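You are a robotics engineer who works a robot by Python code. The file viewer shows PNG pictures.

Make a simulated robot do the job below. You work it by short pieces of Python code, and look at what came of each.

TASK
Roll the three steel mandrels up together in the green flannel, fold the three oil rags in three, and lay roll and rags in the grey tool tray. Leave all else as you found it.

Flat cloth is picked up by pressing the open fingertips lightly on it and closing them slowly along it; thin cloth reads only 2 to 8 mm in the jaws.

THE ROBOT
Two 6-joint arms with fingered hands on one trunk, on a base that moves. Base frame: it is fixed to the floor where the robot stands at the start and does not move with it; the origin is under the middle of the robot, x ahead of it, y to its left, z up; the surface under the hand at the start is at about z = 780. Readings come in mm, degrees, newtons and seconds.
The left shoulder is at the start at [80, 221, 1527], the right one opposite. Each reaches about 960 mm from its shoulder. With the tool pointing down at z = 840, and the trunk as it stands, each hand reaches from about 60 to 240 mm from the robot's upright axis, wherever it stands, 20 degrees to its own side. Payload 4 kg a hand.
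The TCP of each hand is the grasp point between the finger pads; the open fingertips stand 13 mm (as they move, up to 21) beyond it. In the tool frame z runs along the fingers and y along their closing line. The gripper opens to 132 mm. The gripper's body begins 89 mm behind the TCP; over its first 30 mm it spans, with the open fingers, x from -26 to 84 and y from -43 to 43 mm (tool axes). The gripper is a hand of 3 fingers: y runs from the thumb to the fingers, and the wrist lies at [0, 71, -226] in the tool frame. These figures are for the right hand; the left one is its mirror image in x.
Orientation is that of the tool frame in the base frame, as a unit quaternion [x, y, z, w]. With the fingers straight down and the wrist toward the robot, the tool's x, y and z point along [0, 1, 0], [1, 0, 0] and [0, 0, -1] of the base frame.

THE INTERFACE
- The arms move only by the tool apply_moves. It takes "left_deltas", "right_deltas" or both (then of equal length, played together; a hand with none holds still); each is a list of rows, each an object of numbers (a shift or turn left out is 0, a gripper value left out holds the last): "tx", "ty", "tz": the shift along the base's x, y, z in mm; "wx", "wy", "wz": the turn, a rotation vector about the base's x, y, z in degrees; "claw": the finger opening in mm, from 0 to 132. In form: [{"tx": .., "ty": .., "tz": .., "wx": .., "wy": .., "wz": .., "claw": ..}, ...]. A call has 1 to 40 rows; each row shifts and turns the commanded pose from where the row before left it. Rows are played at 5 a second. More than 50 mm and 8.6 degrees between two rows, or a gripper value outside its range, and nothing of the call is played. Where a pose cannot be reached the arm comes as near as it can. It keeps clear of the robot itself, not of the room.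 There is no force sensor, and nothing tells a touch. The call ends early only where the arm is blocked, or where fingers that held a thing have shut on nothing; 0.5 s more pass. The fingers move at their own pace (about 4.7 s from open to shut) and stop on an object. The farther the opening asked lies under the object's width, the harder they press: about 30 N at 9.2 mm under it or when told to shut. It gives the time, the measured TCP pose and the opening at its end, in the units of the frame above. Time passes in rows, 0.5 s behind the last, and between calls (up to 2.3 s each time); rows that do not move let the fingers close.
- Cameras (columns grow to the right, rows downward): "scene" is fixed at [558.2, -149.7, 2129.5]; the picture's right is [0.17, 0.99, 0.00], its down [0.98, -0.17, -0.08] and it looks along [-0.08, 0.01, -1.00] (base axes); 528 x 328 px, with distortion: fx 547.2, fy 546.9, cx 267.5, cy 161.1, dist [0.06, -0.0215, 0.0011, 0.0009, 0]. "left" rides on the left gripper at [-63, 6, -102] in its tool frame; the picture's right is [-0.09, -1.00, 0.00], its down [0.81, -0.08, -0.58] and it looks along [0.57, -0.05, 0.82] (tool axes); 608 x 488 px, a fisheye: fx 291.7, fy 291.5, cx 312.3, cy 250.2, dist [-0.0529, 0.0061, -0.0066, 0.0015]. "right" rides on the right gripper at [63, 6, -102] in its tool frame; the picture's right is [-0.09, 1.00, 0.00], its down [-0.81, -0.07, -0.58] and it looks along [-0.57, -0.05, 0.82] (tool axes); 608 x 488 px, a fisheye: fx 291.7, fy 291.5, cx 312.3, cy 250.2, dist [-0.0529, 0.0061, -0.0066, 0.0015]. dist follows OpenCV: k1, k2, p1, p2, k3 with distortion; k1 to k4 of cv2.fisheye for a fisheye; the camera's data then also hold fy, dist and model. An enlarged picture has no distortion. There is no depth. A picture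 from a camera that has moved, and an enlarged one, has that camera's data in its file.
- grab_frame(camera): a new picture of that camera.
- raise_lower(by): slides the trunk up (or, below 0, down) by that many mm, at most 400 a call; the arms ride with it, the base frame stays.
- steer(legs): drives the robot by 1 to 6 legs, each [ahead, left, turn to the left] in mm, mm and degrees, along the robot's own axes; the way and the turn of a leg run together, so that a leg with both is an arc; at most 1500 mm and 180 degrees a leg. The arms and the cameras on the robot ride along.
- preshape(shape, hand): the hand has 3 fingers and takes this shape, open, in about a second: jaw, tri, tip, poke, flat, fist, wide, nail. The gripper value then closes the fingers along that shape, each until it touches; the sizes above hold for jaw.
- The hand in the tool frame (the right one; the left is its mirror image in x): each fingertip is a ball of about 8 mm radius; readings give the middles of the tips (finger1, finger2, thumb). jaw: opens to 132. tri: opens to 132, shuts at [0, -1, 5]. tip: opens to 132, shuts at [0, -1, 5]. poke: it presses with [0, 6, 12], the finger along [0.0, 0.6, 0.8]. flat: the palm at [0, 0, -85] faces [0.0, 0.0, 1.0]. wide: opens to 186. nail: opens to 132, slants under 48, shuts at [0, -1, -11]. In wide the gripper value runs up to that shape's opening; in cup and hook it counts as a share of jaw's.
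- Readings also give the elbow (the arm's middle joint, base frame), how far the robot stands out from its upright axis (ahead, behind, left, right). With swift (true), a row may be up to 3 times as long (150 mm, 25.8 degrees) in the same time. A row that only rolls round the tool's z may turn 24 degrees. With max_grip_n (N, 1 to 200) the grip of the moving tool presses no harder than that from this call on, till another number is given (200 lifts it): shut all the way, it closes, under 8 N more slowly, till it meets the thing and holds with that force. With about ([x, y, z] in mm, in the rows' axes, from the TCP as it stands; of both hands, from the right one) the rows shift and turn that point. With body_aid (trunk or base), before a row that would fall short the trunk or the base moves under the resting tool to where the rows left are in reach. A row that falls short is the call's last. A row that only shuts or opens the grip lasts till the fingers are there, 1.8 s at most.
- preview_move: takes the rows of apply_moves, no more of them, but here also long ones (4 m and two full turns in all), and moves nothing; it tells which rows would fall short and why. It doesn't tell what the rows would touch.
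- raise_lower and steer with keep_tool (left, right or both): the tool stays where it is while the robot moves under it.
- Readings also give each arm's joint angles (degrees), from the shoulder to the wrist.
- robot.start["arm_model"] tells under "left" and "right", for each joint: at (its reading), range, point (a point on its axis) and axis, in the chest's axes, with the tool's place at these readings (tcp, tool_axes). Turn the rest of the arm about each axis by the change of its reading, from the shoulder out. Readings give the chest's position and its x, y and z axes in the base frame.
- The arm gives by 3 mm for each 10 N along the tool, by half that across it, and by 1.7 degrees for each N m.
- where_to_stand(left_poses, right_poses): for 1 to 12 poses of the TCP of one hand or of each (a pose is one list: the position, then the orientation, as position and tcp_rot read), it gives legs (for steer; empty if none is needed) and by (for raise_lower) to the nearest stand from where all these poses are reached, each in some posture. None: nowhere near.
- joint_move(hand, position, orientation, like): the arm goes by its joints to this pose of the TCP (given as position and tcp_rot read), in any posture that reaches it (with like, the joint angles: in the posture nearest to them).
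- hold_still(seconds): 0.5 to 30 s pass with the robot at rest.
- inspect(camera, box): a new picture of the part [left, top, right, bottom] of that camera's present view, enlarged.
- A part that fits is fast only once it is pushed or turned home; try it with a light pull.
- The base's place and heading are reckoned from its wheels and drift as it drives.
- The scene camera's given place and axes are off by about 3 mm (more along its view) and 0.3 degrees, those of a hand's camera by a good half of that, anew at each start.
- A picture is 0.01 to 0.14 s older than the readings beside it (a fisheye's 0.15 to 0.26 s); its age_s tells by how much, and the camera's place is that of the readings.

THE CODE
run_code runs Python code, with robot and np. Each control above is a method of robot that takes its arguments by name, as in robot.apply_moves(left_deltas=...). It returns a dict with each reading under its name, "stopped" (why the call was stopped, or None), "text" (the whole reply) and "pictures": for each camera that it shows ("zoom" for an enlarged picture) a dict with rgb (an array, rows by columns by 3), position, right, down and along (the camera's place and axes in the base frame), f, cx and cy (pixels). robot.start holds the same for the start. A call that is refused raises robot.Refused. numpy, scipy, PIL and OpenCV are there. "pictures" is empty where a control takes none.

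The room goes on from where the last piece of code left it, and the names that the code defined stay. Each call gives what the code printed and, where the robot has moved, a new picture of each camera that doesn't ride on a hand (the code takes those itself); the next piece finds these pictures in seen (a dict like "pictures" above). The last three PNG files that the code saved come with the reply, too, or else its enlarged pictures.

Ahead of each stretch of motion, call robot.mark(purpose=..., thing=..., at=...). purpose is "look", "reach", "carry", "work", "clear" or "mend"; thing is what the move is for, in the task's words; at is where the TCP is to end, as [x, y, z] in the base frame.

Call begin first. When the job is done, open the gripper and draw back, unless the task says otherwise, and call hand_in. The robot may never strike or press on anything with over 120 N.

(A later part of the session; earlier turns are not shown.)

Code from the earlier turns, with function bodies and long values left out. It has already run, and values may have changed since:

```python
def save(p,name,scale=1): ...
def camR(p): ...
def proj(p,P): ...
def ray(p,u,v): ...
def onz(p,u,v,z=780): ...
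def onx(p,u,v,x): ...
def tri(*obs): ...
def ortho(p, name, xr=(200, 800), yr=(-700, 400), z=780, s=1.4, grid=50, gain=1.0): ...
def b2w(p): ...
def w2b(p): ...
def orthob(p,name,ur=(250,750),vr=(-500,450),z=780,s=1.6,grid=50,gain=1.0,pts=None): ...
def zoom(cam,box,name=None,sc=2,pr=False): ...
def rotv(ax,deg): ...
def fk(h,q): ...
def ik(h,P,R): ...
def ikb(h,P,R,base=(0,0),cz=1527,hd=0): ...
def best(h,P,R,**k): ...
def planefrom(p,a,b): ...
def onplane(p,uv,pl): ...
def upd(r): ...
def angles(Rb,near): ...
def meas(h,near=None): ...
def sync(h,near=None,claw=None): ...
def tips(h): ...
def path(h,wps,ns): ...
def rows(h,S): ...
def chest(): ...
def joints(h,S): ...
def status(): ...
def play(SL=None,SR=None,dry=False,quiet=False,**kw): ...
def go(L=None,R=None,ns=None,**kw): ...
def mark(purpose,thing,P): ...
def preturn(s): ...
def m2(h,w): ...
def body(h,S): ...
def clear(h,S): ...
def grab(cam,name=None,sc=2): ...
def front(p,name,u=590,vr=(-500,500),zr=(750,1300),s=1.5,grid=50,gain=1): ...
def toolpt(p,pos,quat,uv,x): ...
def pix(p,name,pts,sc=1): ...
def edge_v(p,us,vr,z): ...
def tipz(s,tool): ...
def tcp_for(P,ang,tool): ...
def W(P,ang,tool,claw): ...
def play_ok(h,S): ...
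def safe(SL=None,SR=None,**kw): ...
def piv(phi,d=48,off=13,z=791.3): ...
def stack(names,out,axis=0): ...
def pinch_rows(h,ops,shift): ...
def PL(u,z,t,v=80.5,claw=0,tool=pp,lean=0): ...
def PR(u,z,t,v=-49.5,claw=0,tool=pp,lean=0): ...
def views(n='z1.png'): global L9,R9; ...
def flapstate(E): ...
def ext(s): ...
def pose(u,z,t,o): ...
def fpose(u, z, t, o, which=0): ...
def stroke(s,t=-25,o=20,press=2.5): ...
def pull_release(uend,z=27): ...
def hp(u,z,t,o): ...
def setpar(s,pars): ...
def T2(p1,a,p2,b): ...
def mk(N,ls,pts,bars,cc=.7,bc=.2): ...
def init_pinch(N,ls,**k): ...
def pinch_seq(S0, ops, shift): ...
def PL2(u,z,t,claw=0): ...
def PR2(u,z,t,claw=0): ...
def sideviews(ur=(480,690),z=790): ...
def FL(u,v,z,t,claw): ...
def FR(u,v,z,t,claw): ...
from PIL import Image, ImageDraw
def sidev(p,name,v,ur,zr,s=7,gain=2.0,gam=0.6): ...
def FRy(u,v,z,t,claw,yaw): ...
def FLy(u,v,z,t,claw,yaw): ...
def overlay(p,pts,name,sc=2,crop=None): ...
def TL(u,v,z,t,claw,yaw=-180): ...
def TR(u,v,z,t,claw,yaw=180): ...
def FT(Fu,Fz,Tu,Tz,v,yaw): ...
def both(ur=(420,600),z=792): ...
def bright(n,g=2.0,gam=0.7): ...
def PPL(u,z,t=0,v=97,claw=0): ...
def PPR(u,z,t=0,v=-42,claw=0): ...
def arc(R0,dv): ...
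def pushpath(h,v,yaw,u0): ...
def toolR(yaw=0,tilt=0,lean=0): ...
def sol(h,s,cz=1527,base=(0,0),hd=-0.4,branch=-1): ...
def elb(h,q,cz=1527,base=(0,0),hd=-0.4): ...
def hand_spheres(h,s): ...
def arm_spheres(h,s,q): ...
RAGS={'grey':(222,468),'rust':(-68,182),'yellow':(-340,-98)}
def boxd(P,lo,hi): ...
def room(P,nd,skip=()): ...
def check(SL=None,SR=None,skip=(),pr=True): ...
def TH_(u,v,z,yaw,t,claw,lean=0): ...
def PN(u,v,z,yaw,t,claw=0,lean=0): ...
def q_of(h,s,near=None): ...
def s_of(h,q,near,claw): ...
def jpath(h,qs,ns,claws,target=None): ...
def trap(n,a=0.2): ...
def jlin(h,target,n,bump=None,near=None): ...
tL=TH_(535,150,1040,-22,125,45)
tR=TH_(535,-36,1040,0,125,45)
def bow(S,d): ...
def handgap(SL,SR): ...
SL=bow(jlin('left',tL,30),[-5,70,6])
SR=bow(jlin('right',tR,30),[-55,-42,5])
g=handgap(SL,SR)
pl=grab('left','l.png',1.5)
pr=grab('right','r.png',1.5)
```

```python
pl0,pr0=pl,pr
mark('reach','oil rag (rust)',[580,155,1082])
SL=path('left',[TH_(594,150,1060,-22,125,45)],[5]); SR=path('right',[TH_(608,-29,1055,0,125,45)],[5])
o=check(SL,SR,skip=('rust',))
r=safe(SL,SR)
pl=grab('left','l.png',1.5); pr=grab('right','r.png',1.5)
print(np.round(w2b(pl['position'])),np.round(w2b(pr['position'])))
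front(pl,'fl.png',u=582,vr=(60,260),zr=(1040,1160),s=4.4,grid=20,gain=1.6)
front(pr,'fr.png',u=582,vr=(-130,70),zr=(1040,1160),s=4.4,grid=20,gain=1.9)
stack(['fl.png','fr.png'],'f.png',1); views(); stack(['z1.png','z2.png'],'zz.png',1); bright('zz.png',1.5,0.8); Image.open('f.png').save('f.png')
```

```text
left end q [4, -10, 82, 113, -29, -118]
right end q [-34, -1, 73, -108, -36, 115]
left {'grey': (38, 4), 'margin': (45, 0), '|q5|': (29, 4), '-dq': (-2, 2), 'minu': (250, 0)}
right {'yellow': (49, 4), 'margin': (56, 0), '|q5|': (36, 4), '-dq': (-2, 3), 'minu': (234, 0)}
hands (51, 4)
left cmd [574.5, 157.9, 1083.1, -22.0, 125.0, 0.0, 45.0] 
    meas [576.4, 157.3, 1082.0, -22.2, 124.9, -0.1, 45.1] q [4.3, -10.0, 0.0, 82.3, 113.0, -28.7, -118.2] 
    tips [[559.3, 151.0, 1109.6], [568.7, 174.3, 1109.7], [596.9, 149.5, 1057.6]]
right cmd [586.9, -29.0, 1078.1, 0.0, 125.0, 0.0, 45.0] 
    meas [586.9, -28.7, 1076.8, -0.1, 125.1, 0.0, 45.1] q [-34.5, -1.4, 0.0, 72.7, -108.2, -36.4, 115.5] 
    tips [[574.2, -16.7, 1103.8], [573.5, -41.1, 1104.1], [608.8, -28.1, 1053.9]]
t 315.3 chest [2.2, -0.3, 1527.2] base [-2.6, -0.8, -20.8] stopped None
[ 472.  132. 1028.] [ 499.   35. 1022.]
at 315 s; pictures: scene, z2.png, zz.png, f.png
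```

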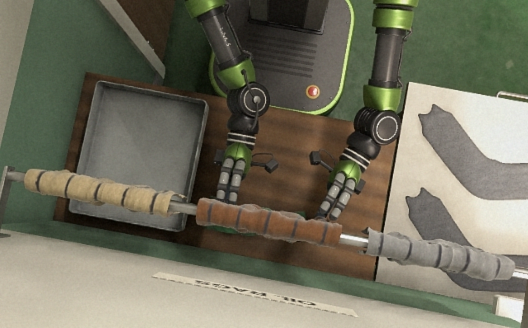

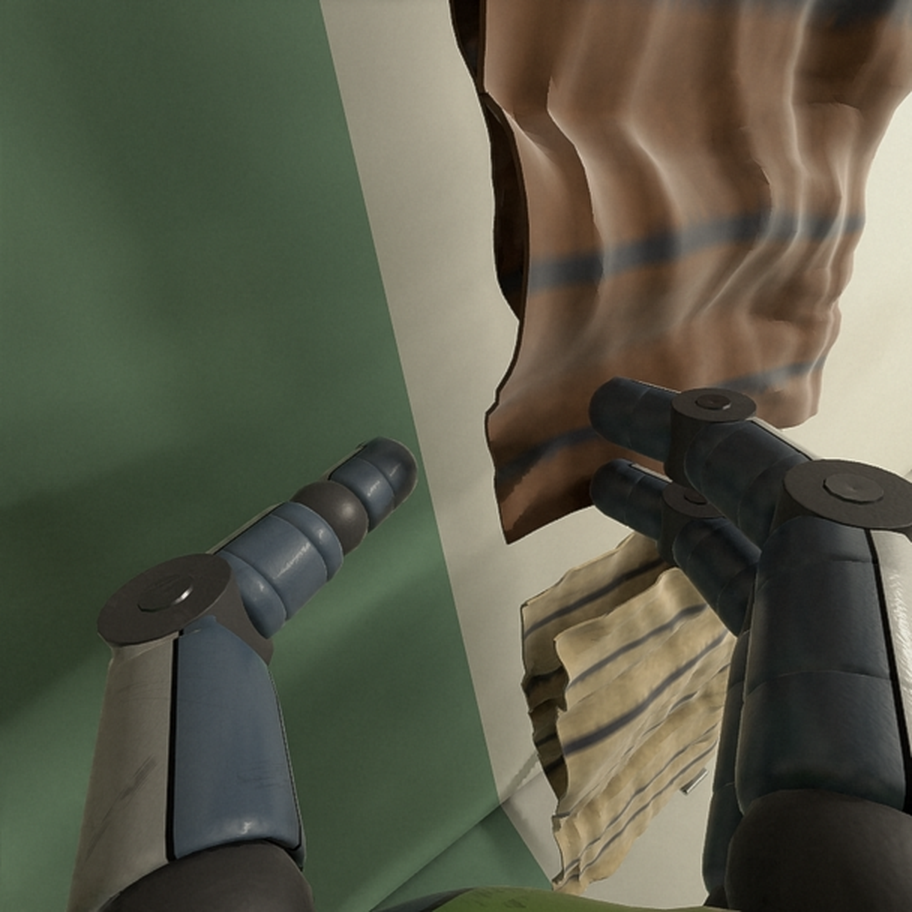

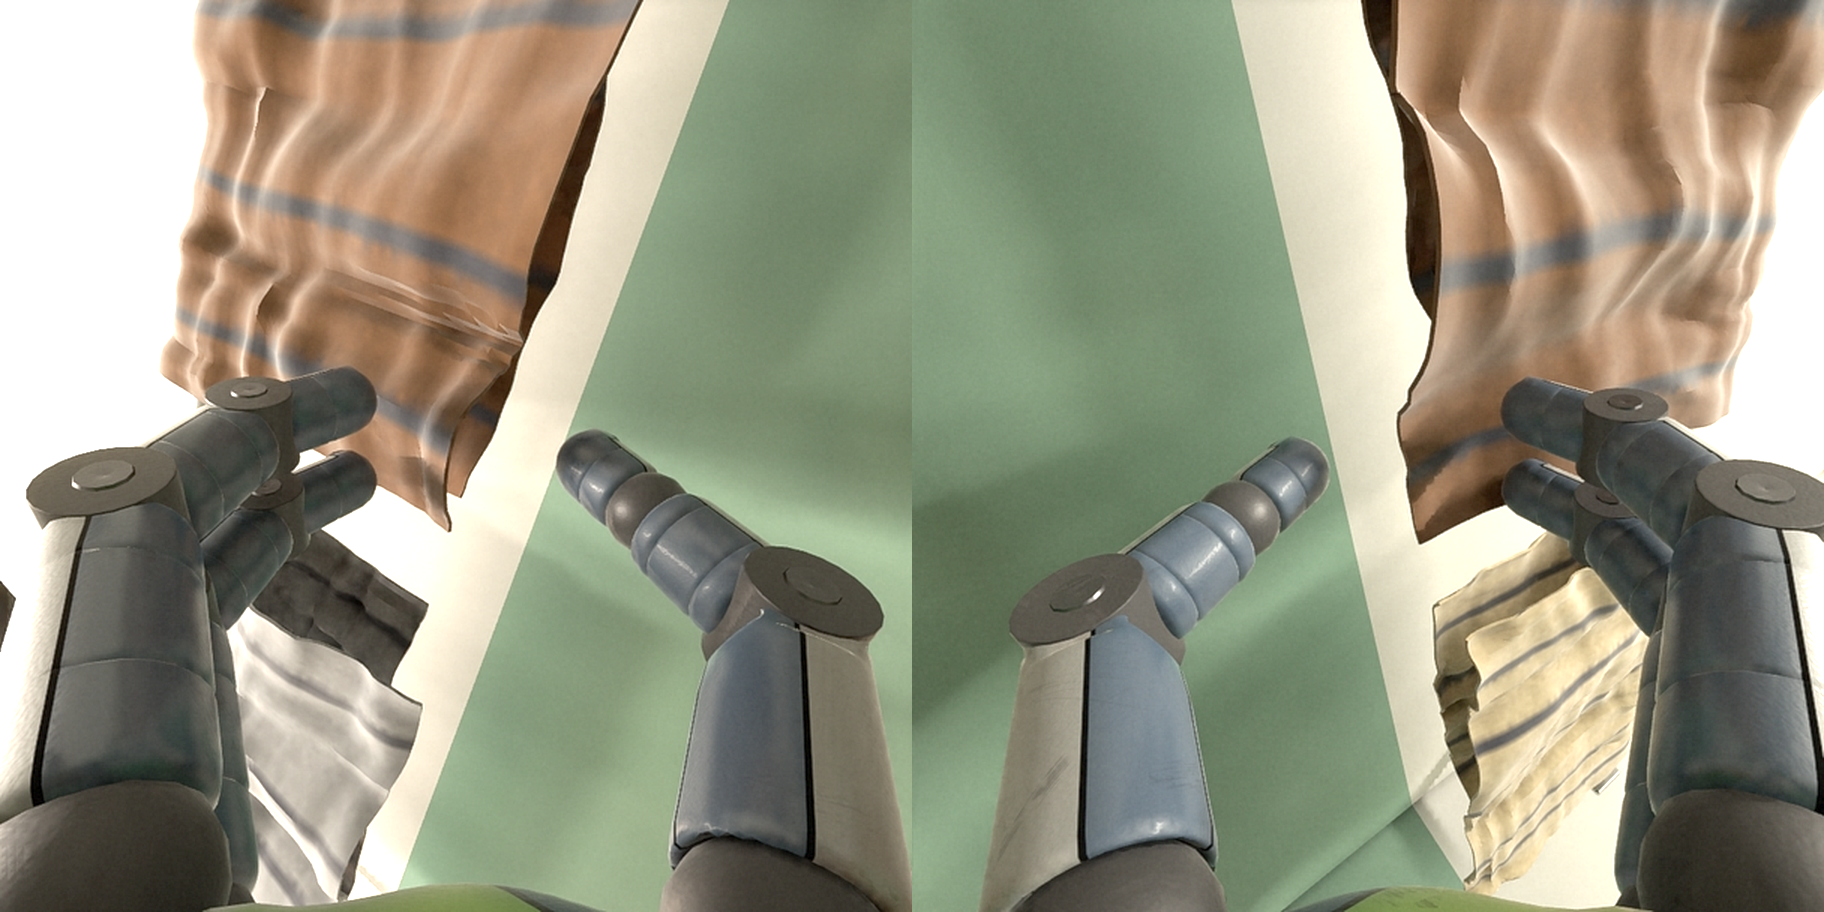

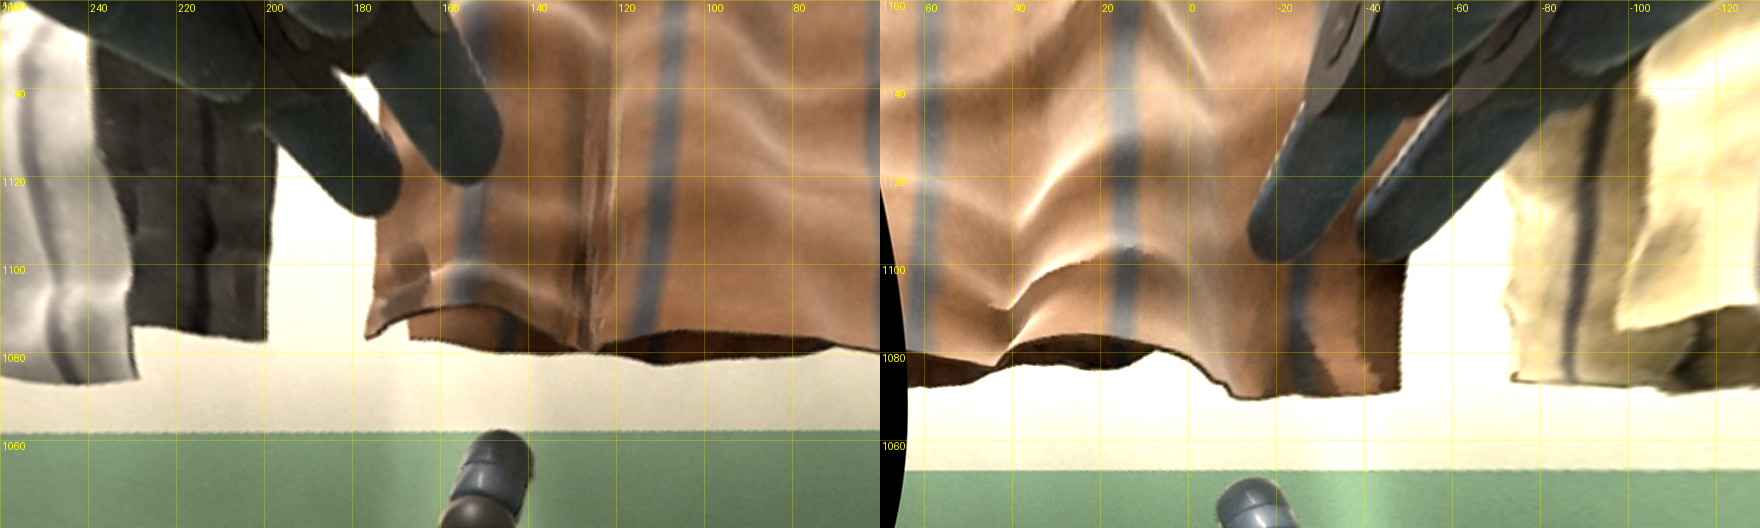

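```python
def closeseq(u,v,z,yaw,t,du=-8,dz=1,ops=(40,35,30,25,20,15,0,0,0)):
    out=[]
    for i,o in enumerate(ops):
        f=min(1,(i+1)/6); s=TH_(u+du*f,v,z+dz*f,yaw,t,max(o,6) if o else max(6,15-5*(i-5))); s[6]=o; out.append(s)
    return np.array(out)
SL=np.vstack([path('left',[TH_(593,146,1101,-22,125,45)],[4]),closeseq(593,146,1101,-22,125)])
SR=np.vstack([path('right',[TH_(597,-25,1089.5,0,125,45)],[4]),closeseq(597,-25,1089.5,0,125)])
o=check(SL,SR,skip=('rust',))
mark('reach','oil rag (rust)',SL[-1])
r=safe(SL,SR,max_grip_n=20)
views(); stack(['z1.png','z2.png'],'zz.png',1); bright('zz.png',1.5,0.8)
```

```text
left end q [3, -11, 88, 106, -26, -110]
right end q [-35, -3, 78, -102, -36, 109]
left {'rail': (49, 3), 'grey': (39, 0), 'margin': (53, 0), '|q5|': (26, 12), '-dq': (-5, 2), 'minu': (302, 2)}
right {'yellow': (50, 0), 'margin': (58, 0), '|q5|': (36, 3), '-dq': (-4, 1), 'minu': (288, 3)}
hands (37, 11)
left cmd [575.8, 149.7, 1109.1, -22.0, 125.0, 0.0, 0.0] 
    meas [577.3, 149.4, 1107.8, -22.1, 124.9, -0.1, 0.0] q [2.7, -11.5, 0.0, 88.3, 106.1, -25.7, -110.1] 
    tips [[574.6, 136.9, 1115.4], [585.4, 159.0, 1114.9], [585.9, 146.5, 1104.1]]
right cmd [579.1, -25.0, 1097.6, 0.0, 125.0, 0.0, 0.0] 
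    meas [578.9, -24.4, 1096.4, -0.1, 125.1, 0.0, 7.8] q [-35.9, -3.4, 0.0, 78.3, -102.4, -36.7, 108.9] 
    tips [[576.8, -12.6, 1102.0], [578.3, -36.8, 1103.4], [579.4, -24.9, 1093.4]]
t 318.4 chest [2.1, -0.3, 1527.2] base [-2.6, -0.8, -20.8] stopped None
at 319 s; pictures: scene, z1.png, z2.png, zz.png
```

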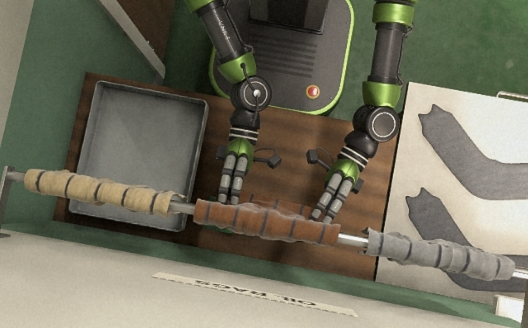

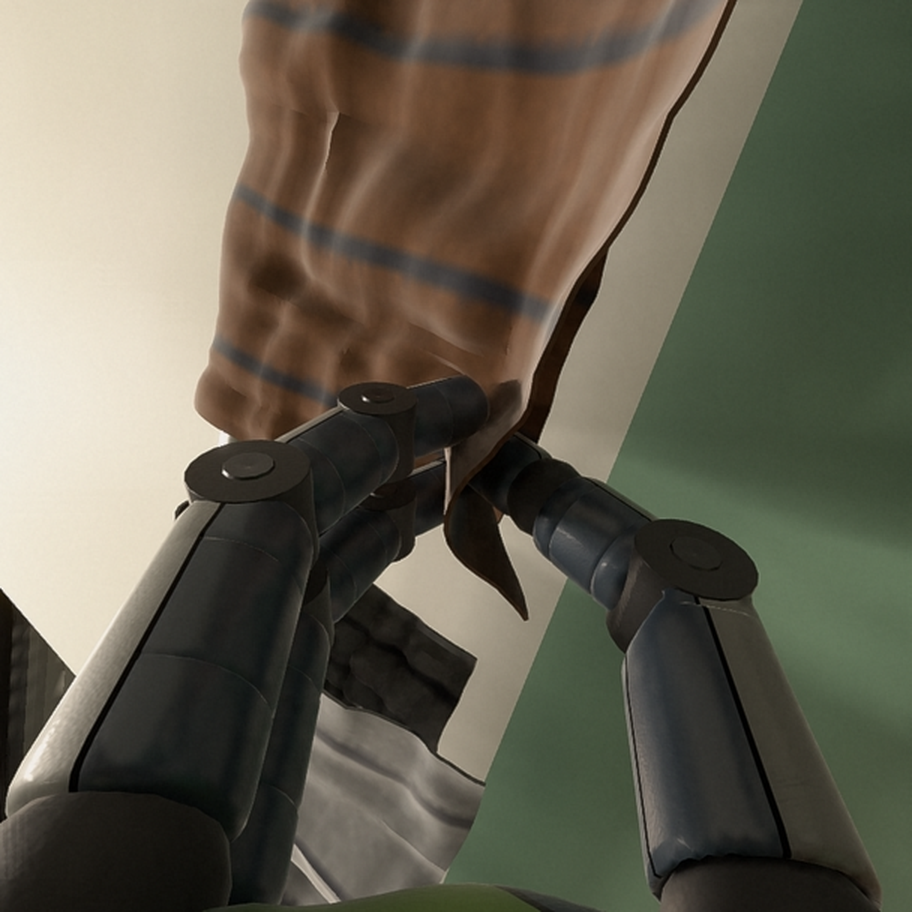

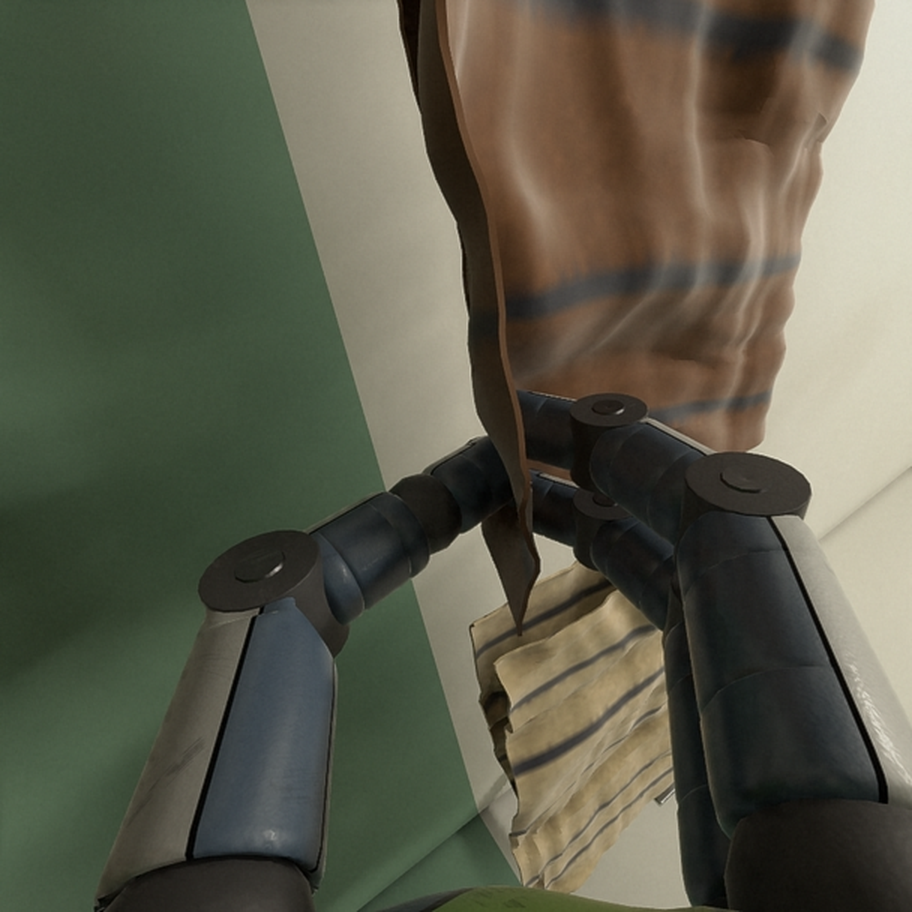

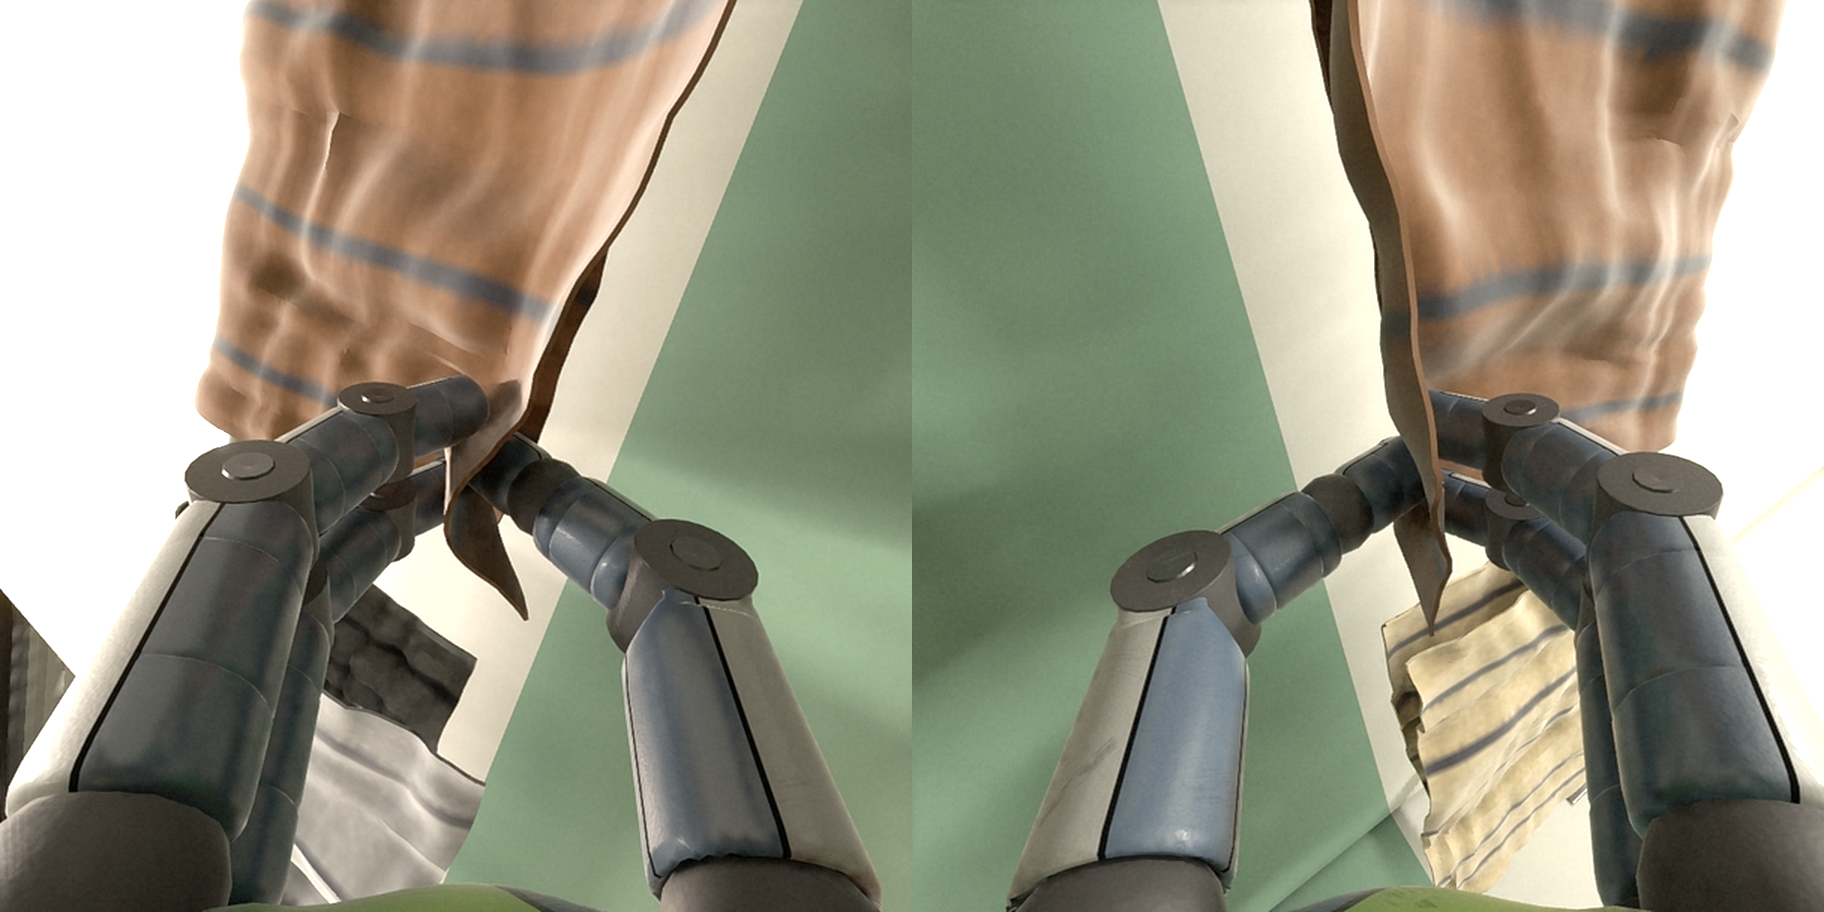

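```python
mark('work','oil rag (rust)',[545,148,1108])
SL=path('left',[PN(545,149,1112,-22,117)],[5]); SR=path('right',[PN(546,-25,1104,0,117)],[5])
o=check(SL,SR,skip=('rust',))
r=safe(SL,SR)
views(); stack(['z1.png','z2.png'],'zz.png',1); bright('zz.png',1.5,0.8)
```

```text
left end q [4, -19, 100, 78, -26, -83]
right end q [-40, -10, 92, -80, -40, 88]
left {'grey': (45, 0), 'margin': (47, 4), '|q5|': (25, 2), '-dq': (-8, 2), 'minu': (264, 4)}
right {'yellow': (53, 0), 'margin': (55, 4), '|q5|': (36, 0), '-dq': (-7, 2), 'minu': (248, 4)}
hands (38, 0)
left cmd [542.7, 149.9, 1110.2, -22.0, 117.0, 0.0, 0.0] 
    meas [545.0, 149.4, 1108.6, -21.6, 117.1, -0.3, 0.0] q [3.4, -18.8, 0.0, 99.8, 78.7, -24.9, -83.3] 
    tips [[544.3, 136.3, 1114.0], [553.4, 158.6, 1114.0], [550.5, 146.8, 1106.2]]
right cmd [543.6, -25.0, 1102.2, 0.0, 117.0, 0.0, 0.0] 
    meas [543.9, -24.4, 1100.9, -0.2, 117.1, 0.0, 6.2] q [-40.6, -10.3, 0.0, 91.5, -80.5, -40.1, 88.5] 
    tips [[544.3, -12.2, 1106.7], [544.2, -36.8, 1107.9], [544.6, -24.6, 1098.0]]
t 320.7 chest [1.8, -0.2, 1527.2] base [-2.6, -0.8, -20.8] stopped None
at 321 s; pictures: scene, z1.png, z2.png, zz.png
```

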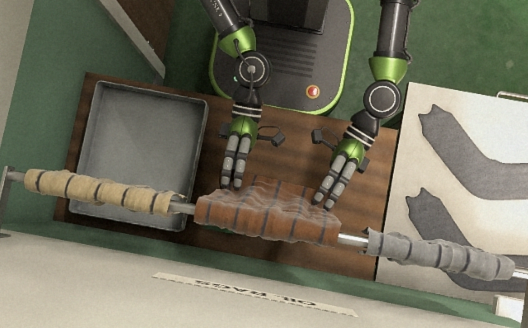

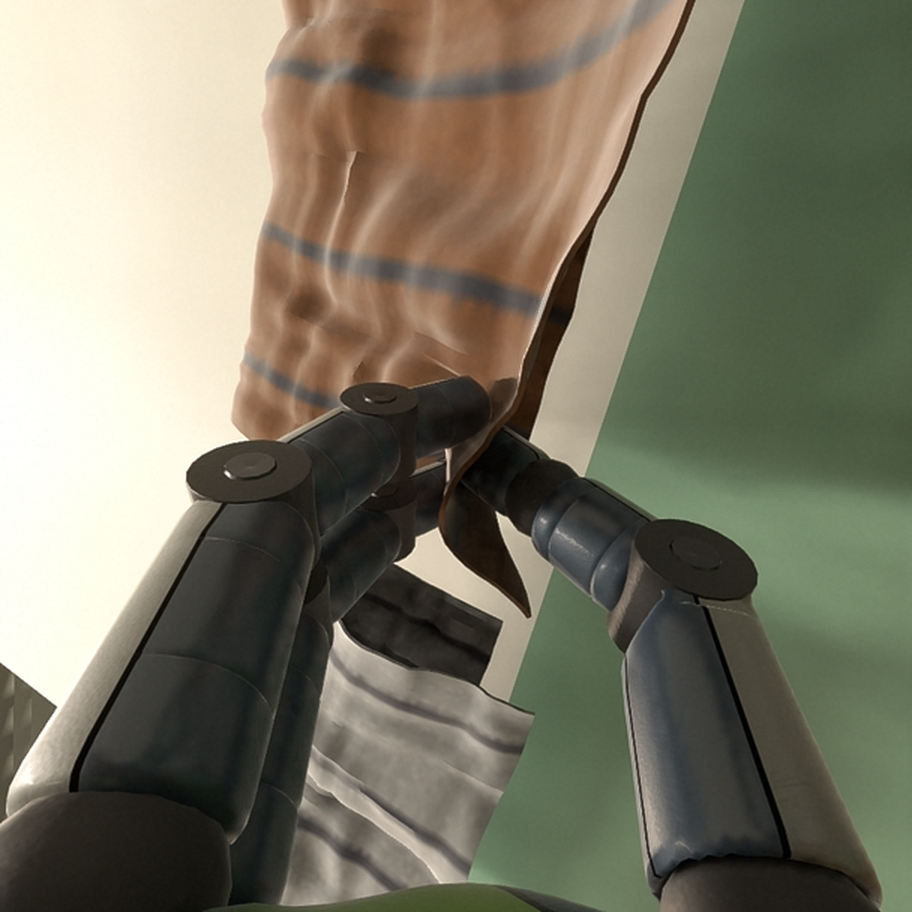

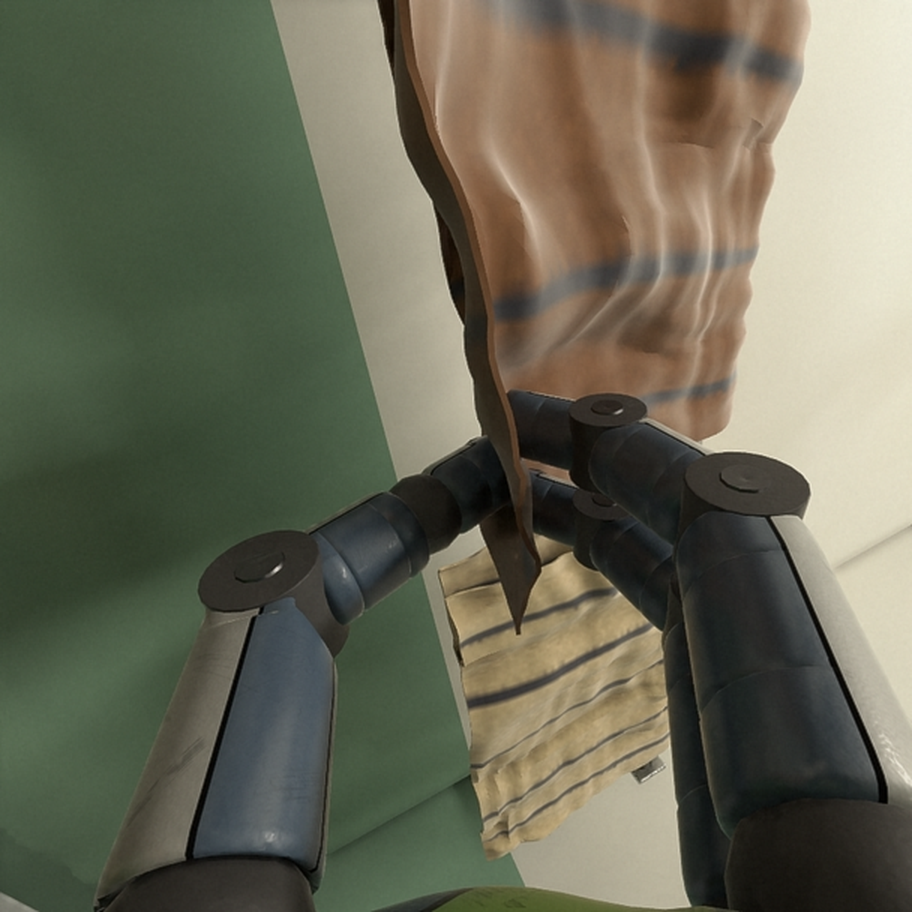

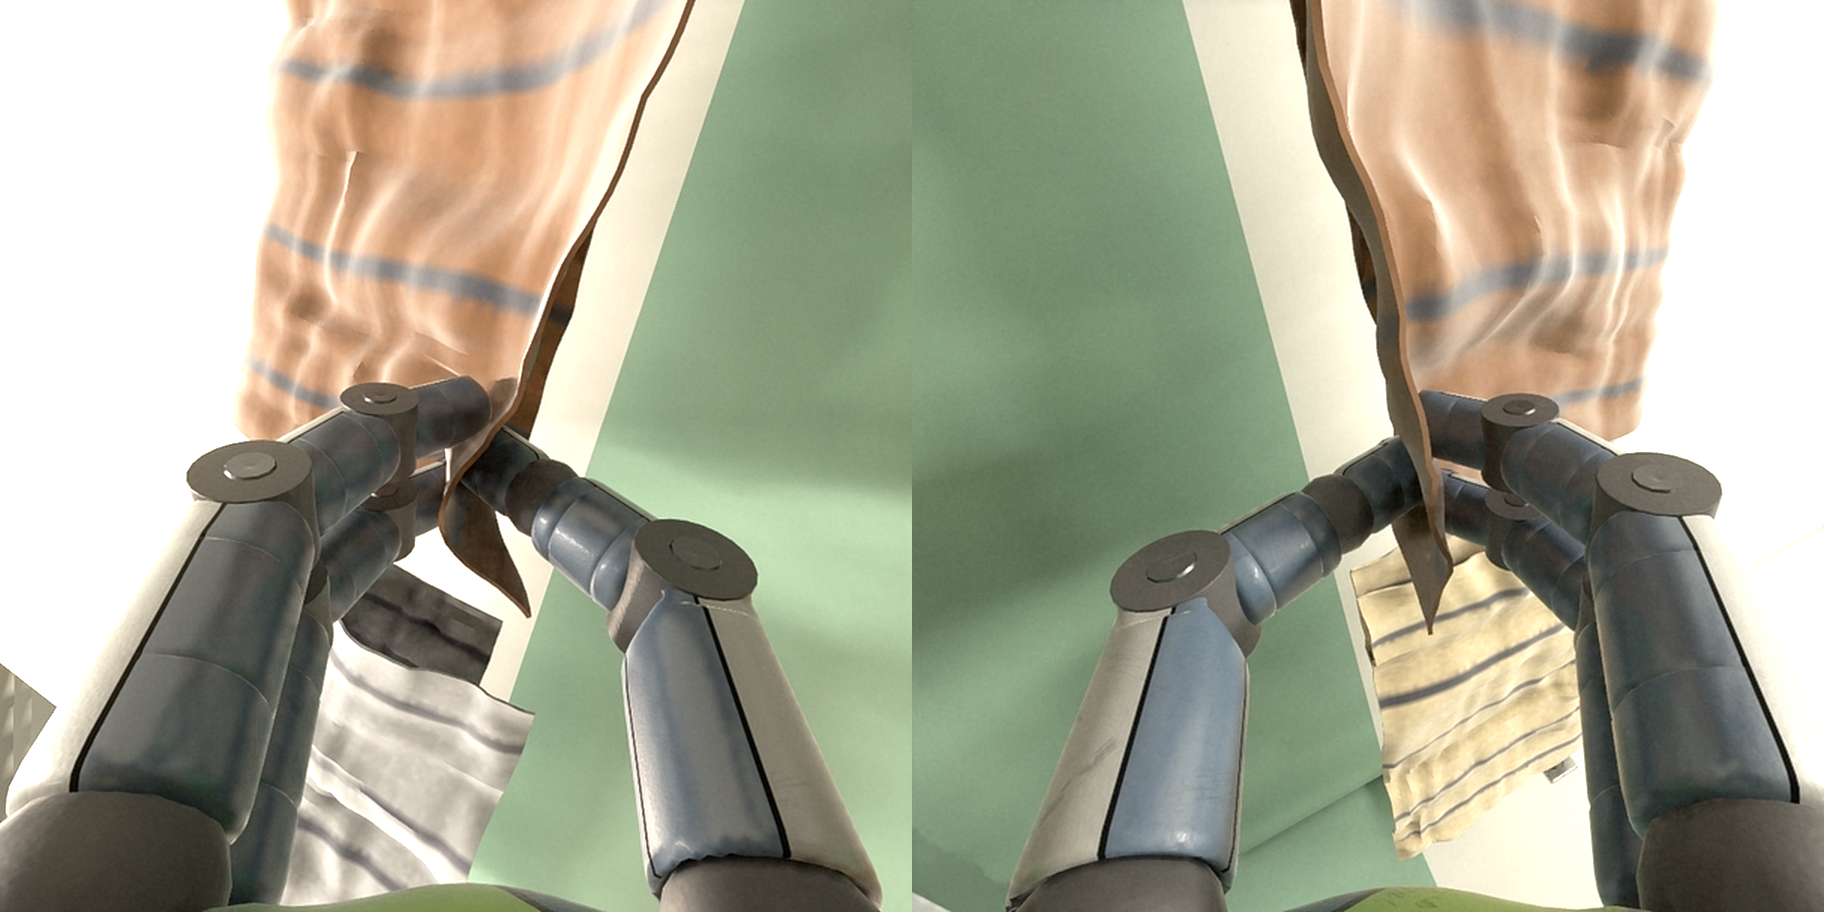

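```python
mark('carry','oil rag (rust)',[415,149,1100])
SL=path('left',[PN(485,149,1115,-22,97),PN(418,149,1100,-22,73)],[5,7]); SR=path('right',[PN(485,-27,1113,0,97),PN(418,-29,1100,0,73)],[5,7])
o=check(SL,SR,skip=('rust',))
r=play(SL,SR,dry=True)
if 'every row is in reach' in r['text']:
    r=safe(SL,SR)
    r=robot.hold_still(seconds=0.6); upd(r)
    pl=grab('left','l.png',1.5); pr=grab('right','r.png',1.5)
```

```text
left end q [1, -36, 138, 13, -71, -24]
right end q [-54, -21, 129, -26, -87, 50]
left {'margin': (9, 11), '|q5|': (26, 0), '-dq': (-12, 2), 'minu': (172, 11)}
right {'margin': (18, 11), '|q5|': (41, 0), '-dq': (-9, 2), 'minu': (158, 11)}
hands (40, 0)
left rows 12 max step 15.9 mm 5.3 deg min margin 9 max dq 12 end q [1.0, -36.0, 138.0, 13.0, -71.0, -24.0]
right rows 12 max step 16.3 mm 5.3 deg min margin 18 max dq 9 end q [-54.0, -21.0, 129.0, -26.0, -87.0, 50.0]
every row is in reach
left fingertips at the last pose, as now bent (base frame): [[440.0, -18.0, 1100.0], [456.0, -1.0, 1100.0], [445.0, -7.0, 1093.0]]
right fingertips at the last pose, as now bent (base frame): [[387.0, -162.0, 1104.0], [379.0, -184.0, 1104.0], [377.0, -171.0, 1095.0]]
left cmd [415.2, 150.1, 1100.4, -22.0, 73.0, 0.0, 0.0] 
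    meas [416.2, 149.9, 1099.2, -21.7, 73.0, -0.2, 0.0] q [0.6, -35.7, 0.0, 137.5, 12.6, -71.2, -22.9] 
    tips [[417.8, 135.8, 1100.1], [426.9, 158.1, 1100.0], [418.6, 149.0, 1094.1]]
right cmd [415.0, -29.0, 1100.4, 0.0, 73.0, 0.0, 0.0] 
    meas [414.4, -28.3, 1099.3, 0.2, 73.0, -0.0, 6.2] q [-54.2, -21.1, 0.0, 129.1, -26.2, -87.4, 50.4] 
    tips [[418.6, -16.1, 1103.2], [419.5, -40.7, 1104.1], [413.6, -28.2, 1096.8]]
t 323.6 chest [0.6, -0.2, 1527.2] base [-2.6, -0.8, -20.8] stopped None
at 325 s; pictures: scene, l.png, r.png
```

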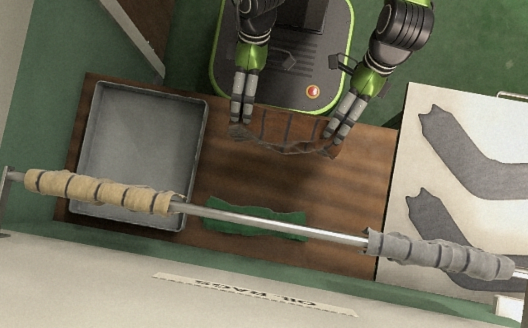

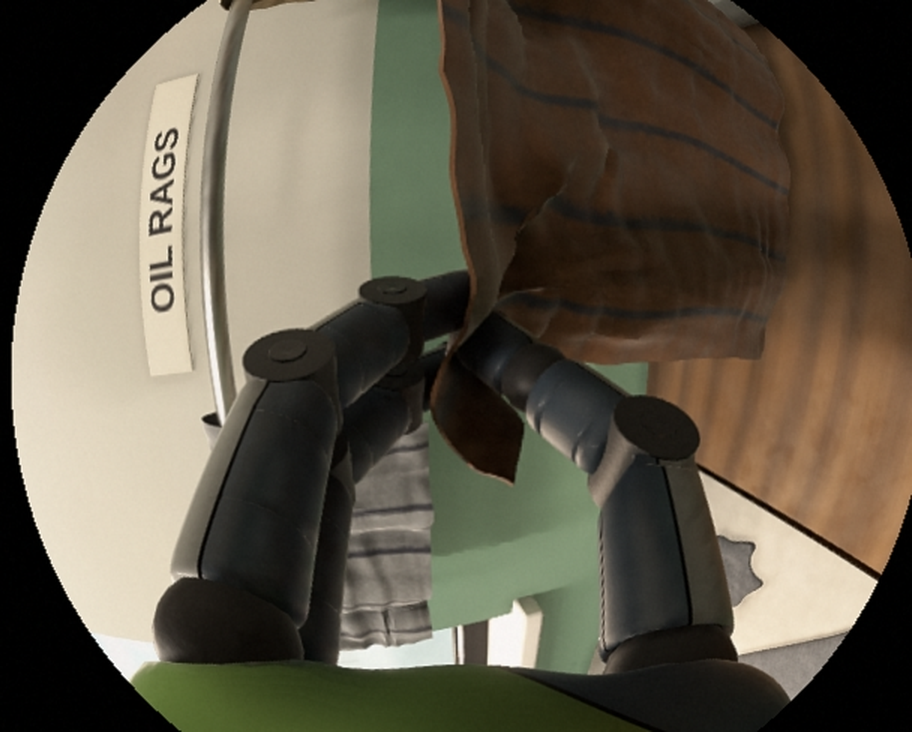

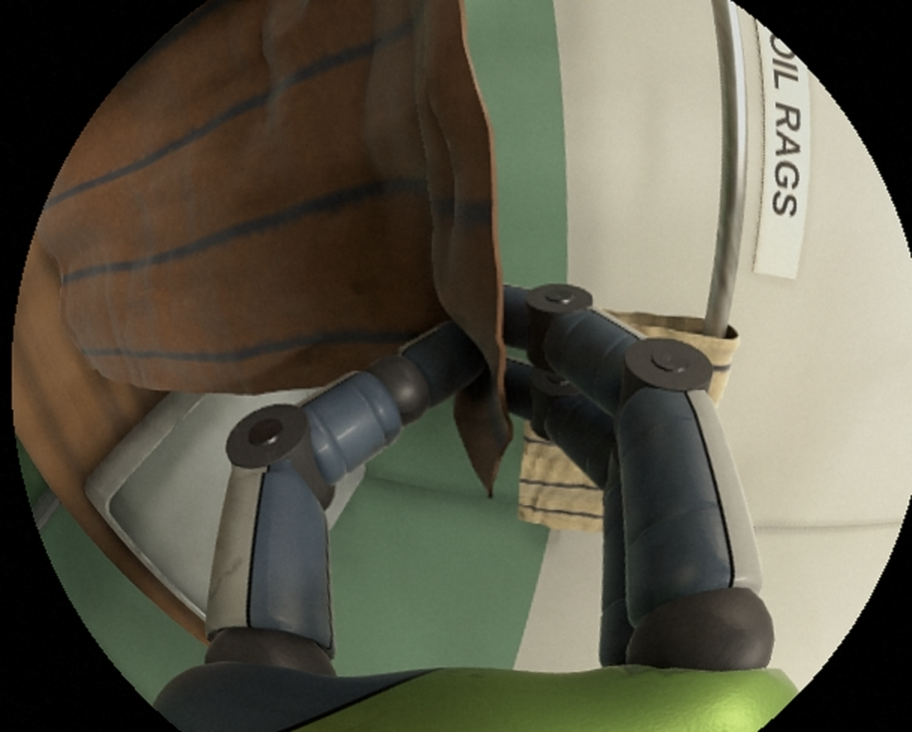

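```python
pl=grab('left'); pr=grab('right')
print(np.round(w2b(pl['position'])),np.round(w2b(pr['position'])))
front(pl,'fl.png',u=440,vr=(-100,220),zr=(760,1130),s=2.6,grid=20,gain=2.6)
front(pr,'fr.png',u=440,vr=(-100,220),zr=(760,1130),s=2.6,grid=20,gain=2.8)
stack(['fl.png','fr.png'],'f.png',1)
Zs=zoom('scene',[205,85,355,185]); orthob(Zs,'s.png',ur=(360,500),vr=(-100,220),z=1100,s=4.5,grid=20,gain=2.0)
Image.open('f.png').save('f.png')
```

```text
[ 304.  127. 1135.] [ 317.   35. 1134.]
at 327 s; pictures: fr.png, s.png, f.png
```

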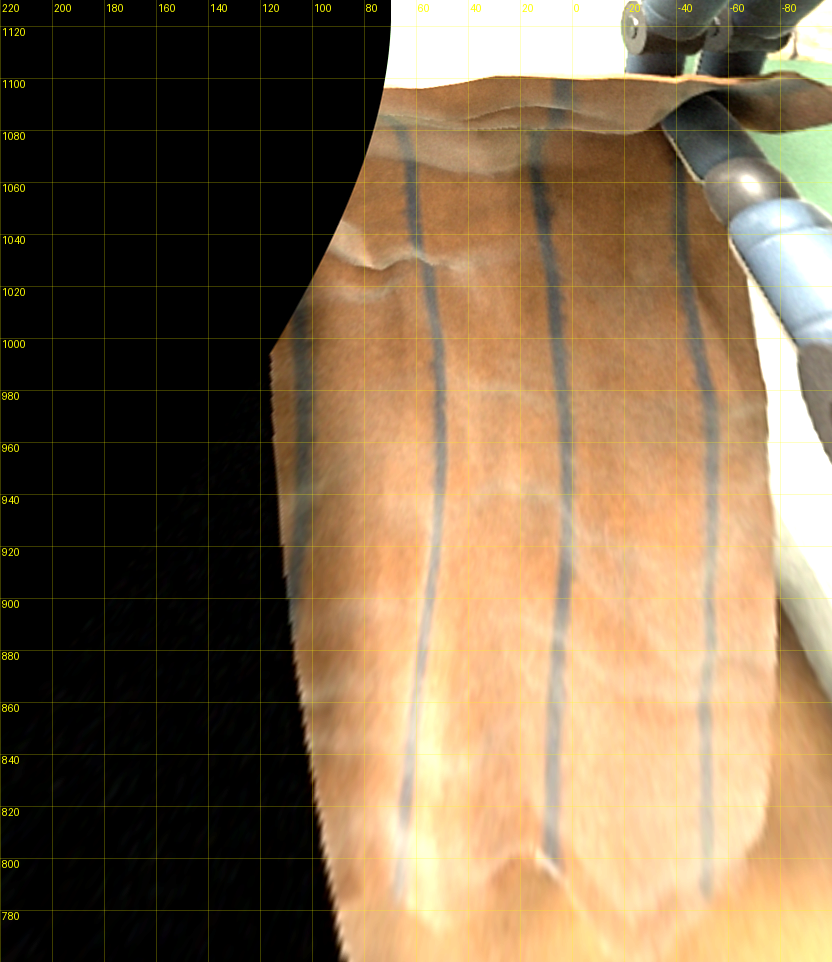

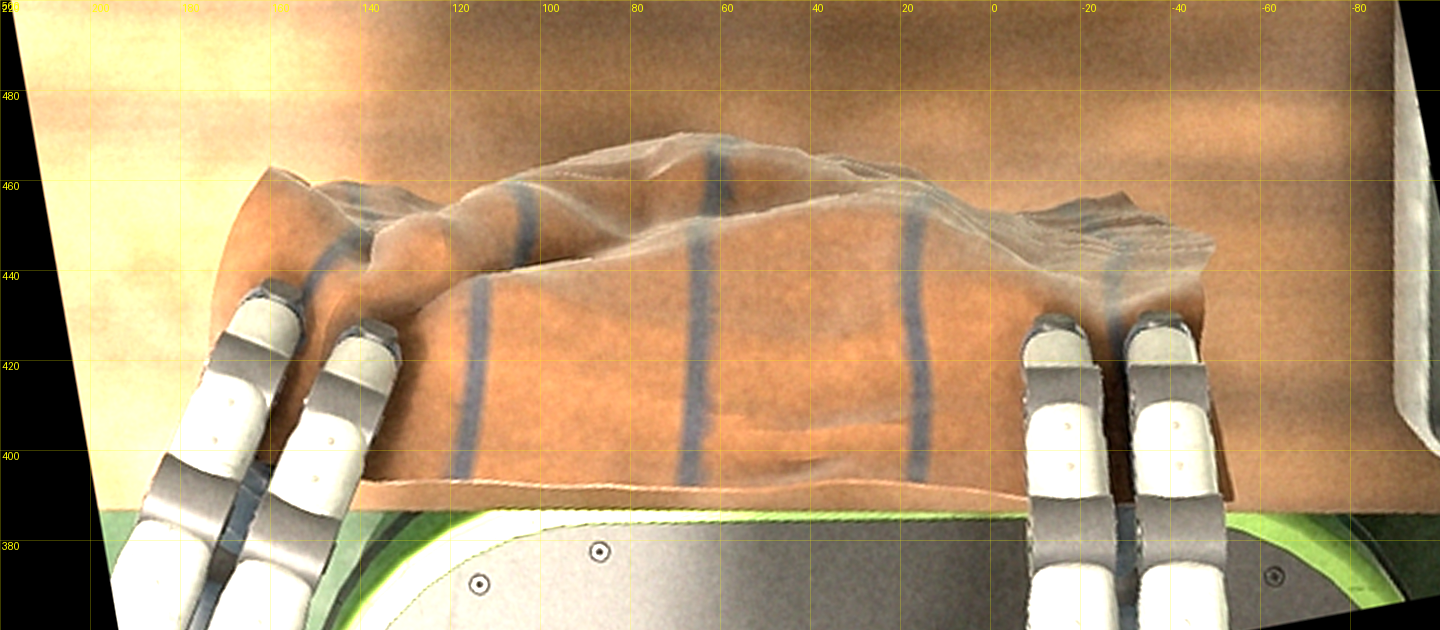

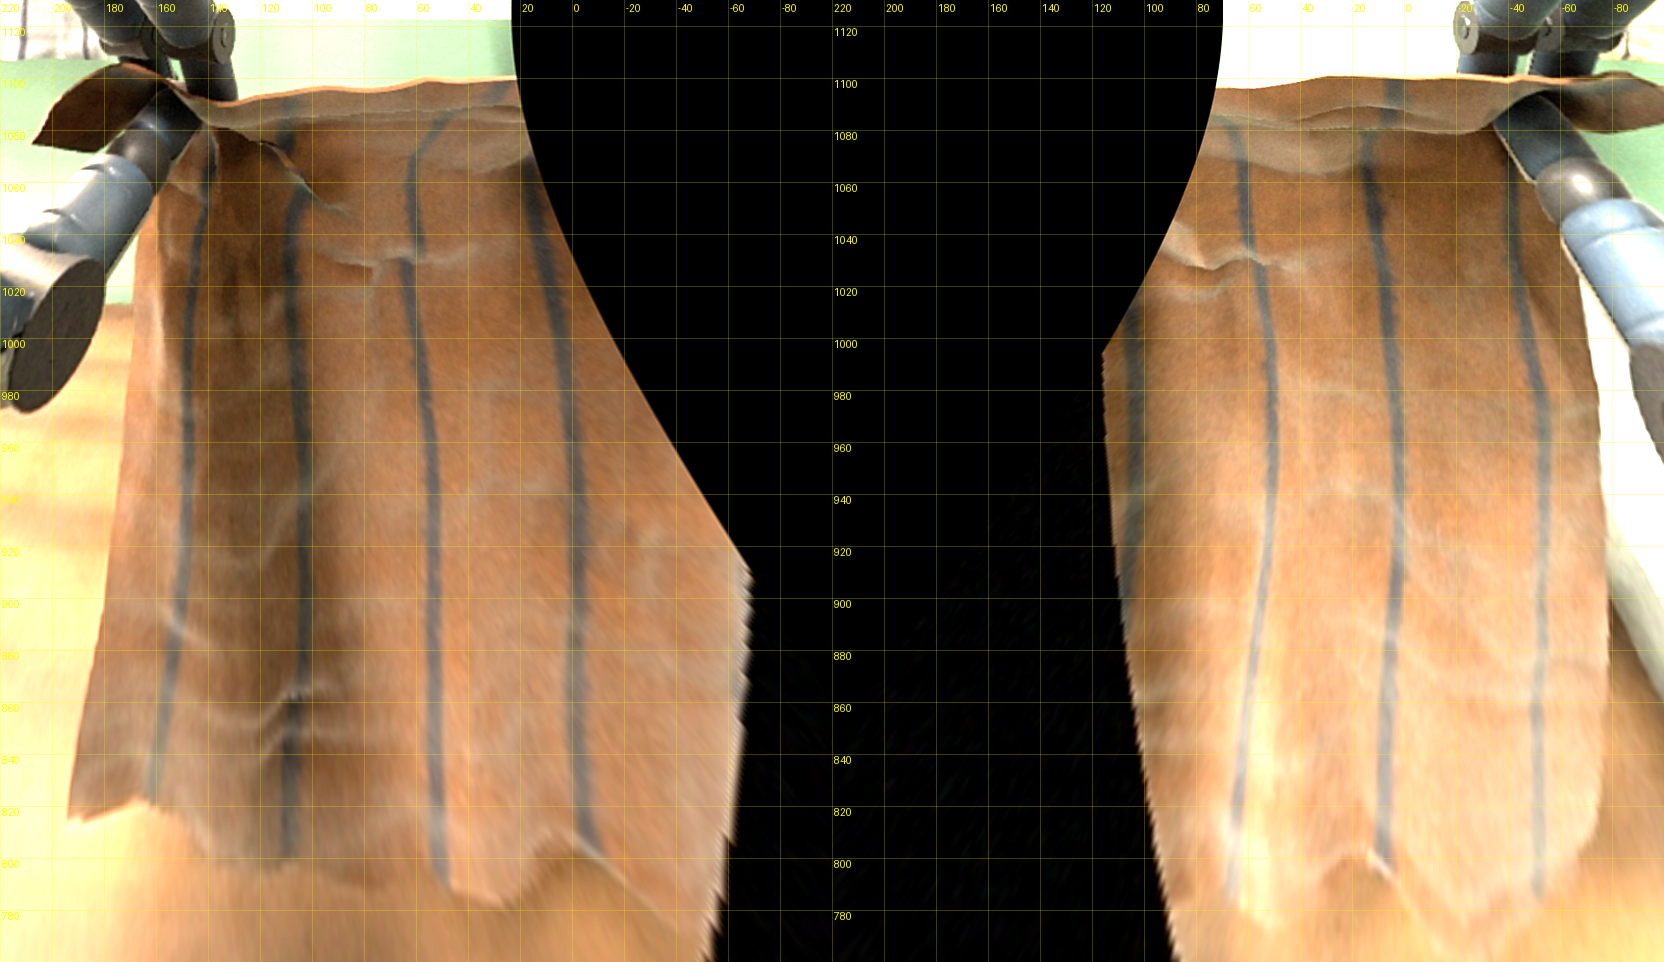

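```python
def tri2(pa,A,pb,B_):
    M=np.zeros((3,3)); b=np.zeros(3); R_=[]
    for p,X in ((pa,A),(pb,B_)):
        o=w2b(p['position']); d=np.array(X,float)-o; d/=np.linalg.norm(d); N=np.eye(3)-np.outer(d,d); M+=N; b+=N@o; R_.append((o,d))
    X=np.linalg.solve(M,b); return np.round(X,1),np.round([np.linalg.norm(np.cross(X-o,d)) for o,d in R_],1)
print(tri2(pl,(440,50,791),pr,(440,67,775)))
print(tri2(pl,(440,-9,805),pr,(440,8,799)))
print(tri2(pl,(440,3,808),pr,(440,17,803)))
print(tri2(pl,(440,75,1027),pr,(440,74,1027)))
print(tri2(pl,(440,28,1097),pr,(440,80,1096)))
```

```text
(array([418.6,  61.3, 841.5]), array([1.4, 1.4]))
(array([418.5,  12.7, 857.4]), array([0., 0.]))
(array([421.9,  19.6, 851.6]), array([0., 0.]))
(array([ 441.4,   74.4, 1025.8]), array([0., 0.]))
(array([ 392.8,   62.6, 1110.3]), array([0.1, 0.1]))
at 327 s; pictures: none, as the robot has not moved
```

```python
def both_path(wps,ns,vl,vr,yl,yr,dzl=0,dzr=0,dul=0,dur=0):
    g=lambda x,i: x[i] if hasattr(x,'__len__') else x
    SL=path('left',[PN(u+g(dul,i),g(vl,i),z+g(dzl,i),g(yl,i),t) for i,(u,z,t) in enumerate(wps)],ns)
    SR=path('right',[PN(u+g(dur,i),g(vr,i),z+g(dzr,i),g(yr,i),t) for i,(u,z,t) in enumerate(wps)],ns)
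    return SL,SR
del RAGS['rust']
wps=[(500,1075,62),(560,1047,54)]
SL,SR=both_path(wps,[5,5],[116,95],[-62,-84],[-18,-15],[6,10])
o=check(SL,SR)
mark('carry','oil rag (rust)',SL[-1])
r=safe(SL,SR)
pl=grab('left'); pr=grab('right')
front(pl,'fl.png',u=565,vr=(-150,170),zr=(750,1080),s=2.6,grid=20,gain=2.6)
front(pr,'fr.png',u=565,vr=(-150,170),zr=(750,1080),s=2.6,grid=20,gain=2.8)
stack(['fl.png','fr.png'],'f.png',1)
Zs=zoom('scene',[185,140,335,240]); orthob(Zs,'s.png',ur=(480,670),vr=(-150,190),z=790,s=4.2,grid=20,gain=1.8)
Image.open('f.png').save('f.png')
```

```text
left end q [-14, -3, 114, 0, -97, 0]
right end q [-18, -2, 113, -2, -97, 8]
left {'margin': (10, 0), '-dq': (-5, 3), 'minu': (180, 0)}
right {'yellow': (-3, 9), 'margin': (18, 9), '-dq': (-8, 2), 'minu': (166, 0)}
hands (40, 9)
left cmd [557.4, 95.7, 1048.4, -15.0, 54.0, 0.0, 0.0] 
    meas [558.8, 94.5, 1047.1, -15.2, 54.0, 0.2, 0.0] q [-14.7, -3.0, 0.0, 113.9, -0.1, -96.8, -0.4] 
    tips [[562.3, 81.2, 1046.4], [568.4, 103.9, 1045.6], [559.6, 94.4, 1041.4]]
right cmd [557.3, -84.5, 1048.4, 10.0, 54.0, 0.0, 0.0] 
    meas [556.8, -84.1, 1046.5, 10.1, 54.0, -0.1, 6.2] q [-18.6, -2.6, 0.0, 113.4, -2.2, -96.8, 8.0] 
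    tips [[559.9, -71.1, 1048.8], [565.8, -94.1, 1050.4], [555.3, -84.3, 1044.4]]
t 329.3 chest [2.7, -1.1, 1527.2] base [-2.6, -0.8, -20.8] stopped None
at 331 s; pictures: scene, fr.png, s.png, f.png
```

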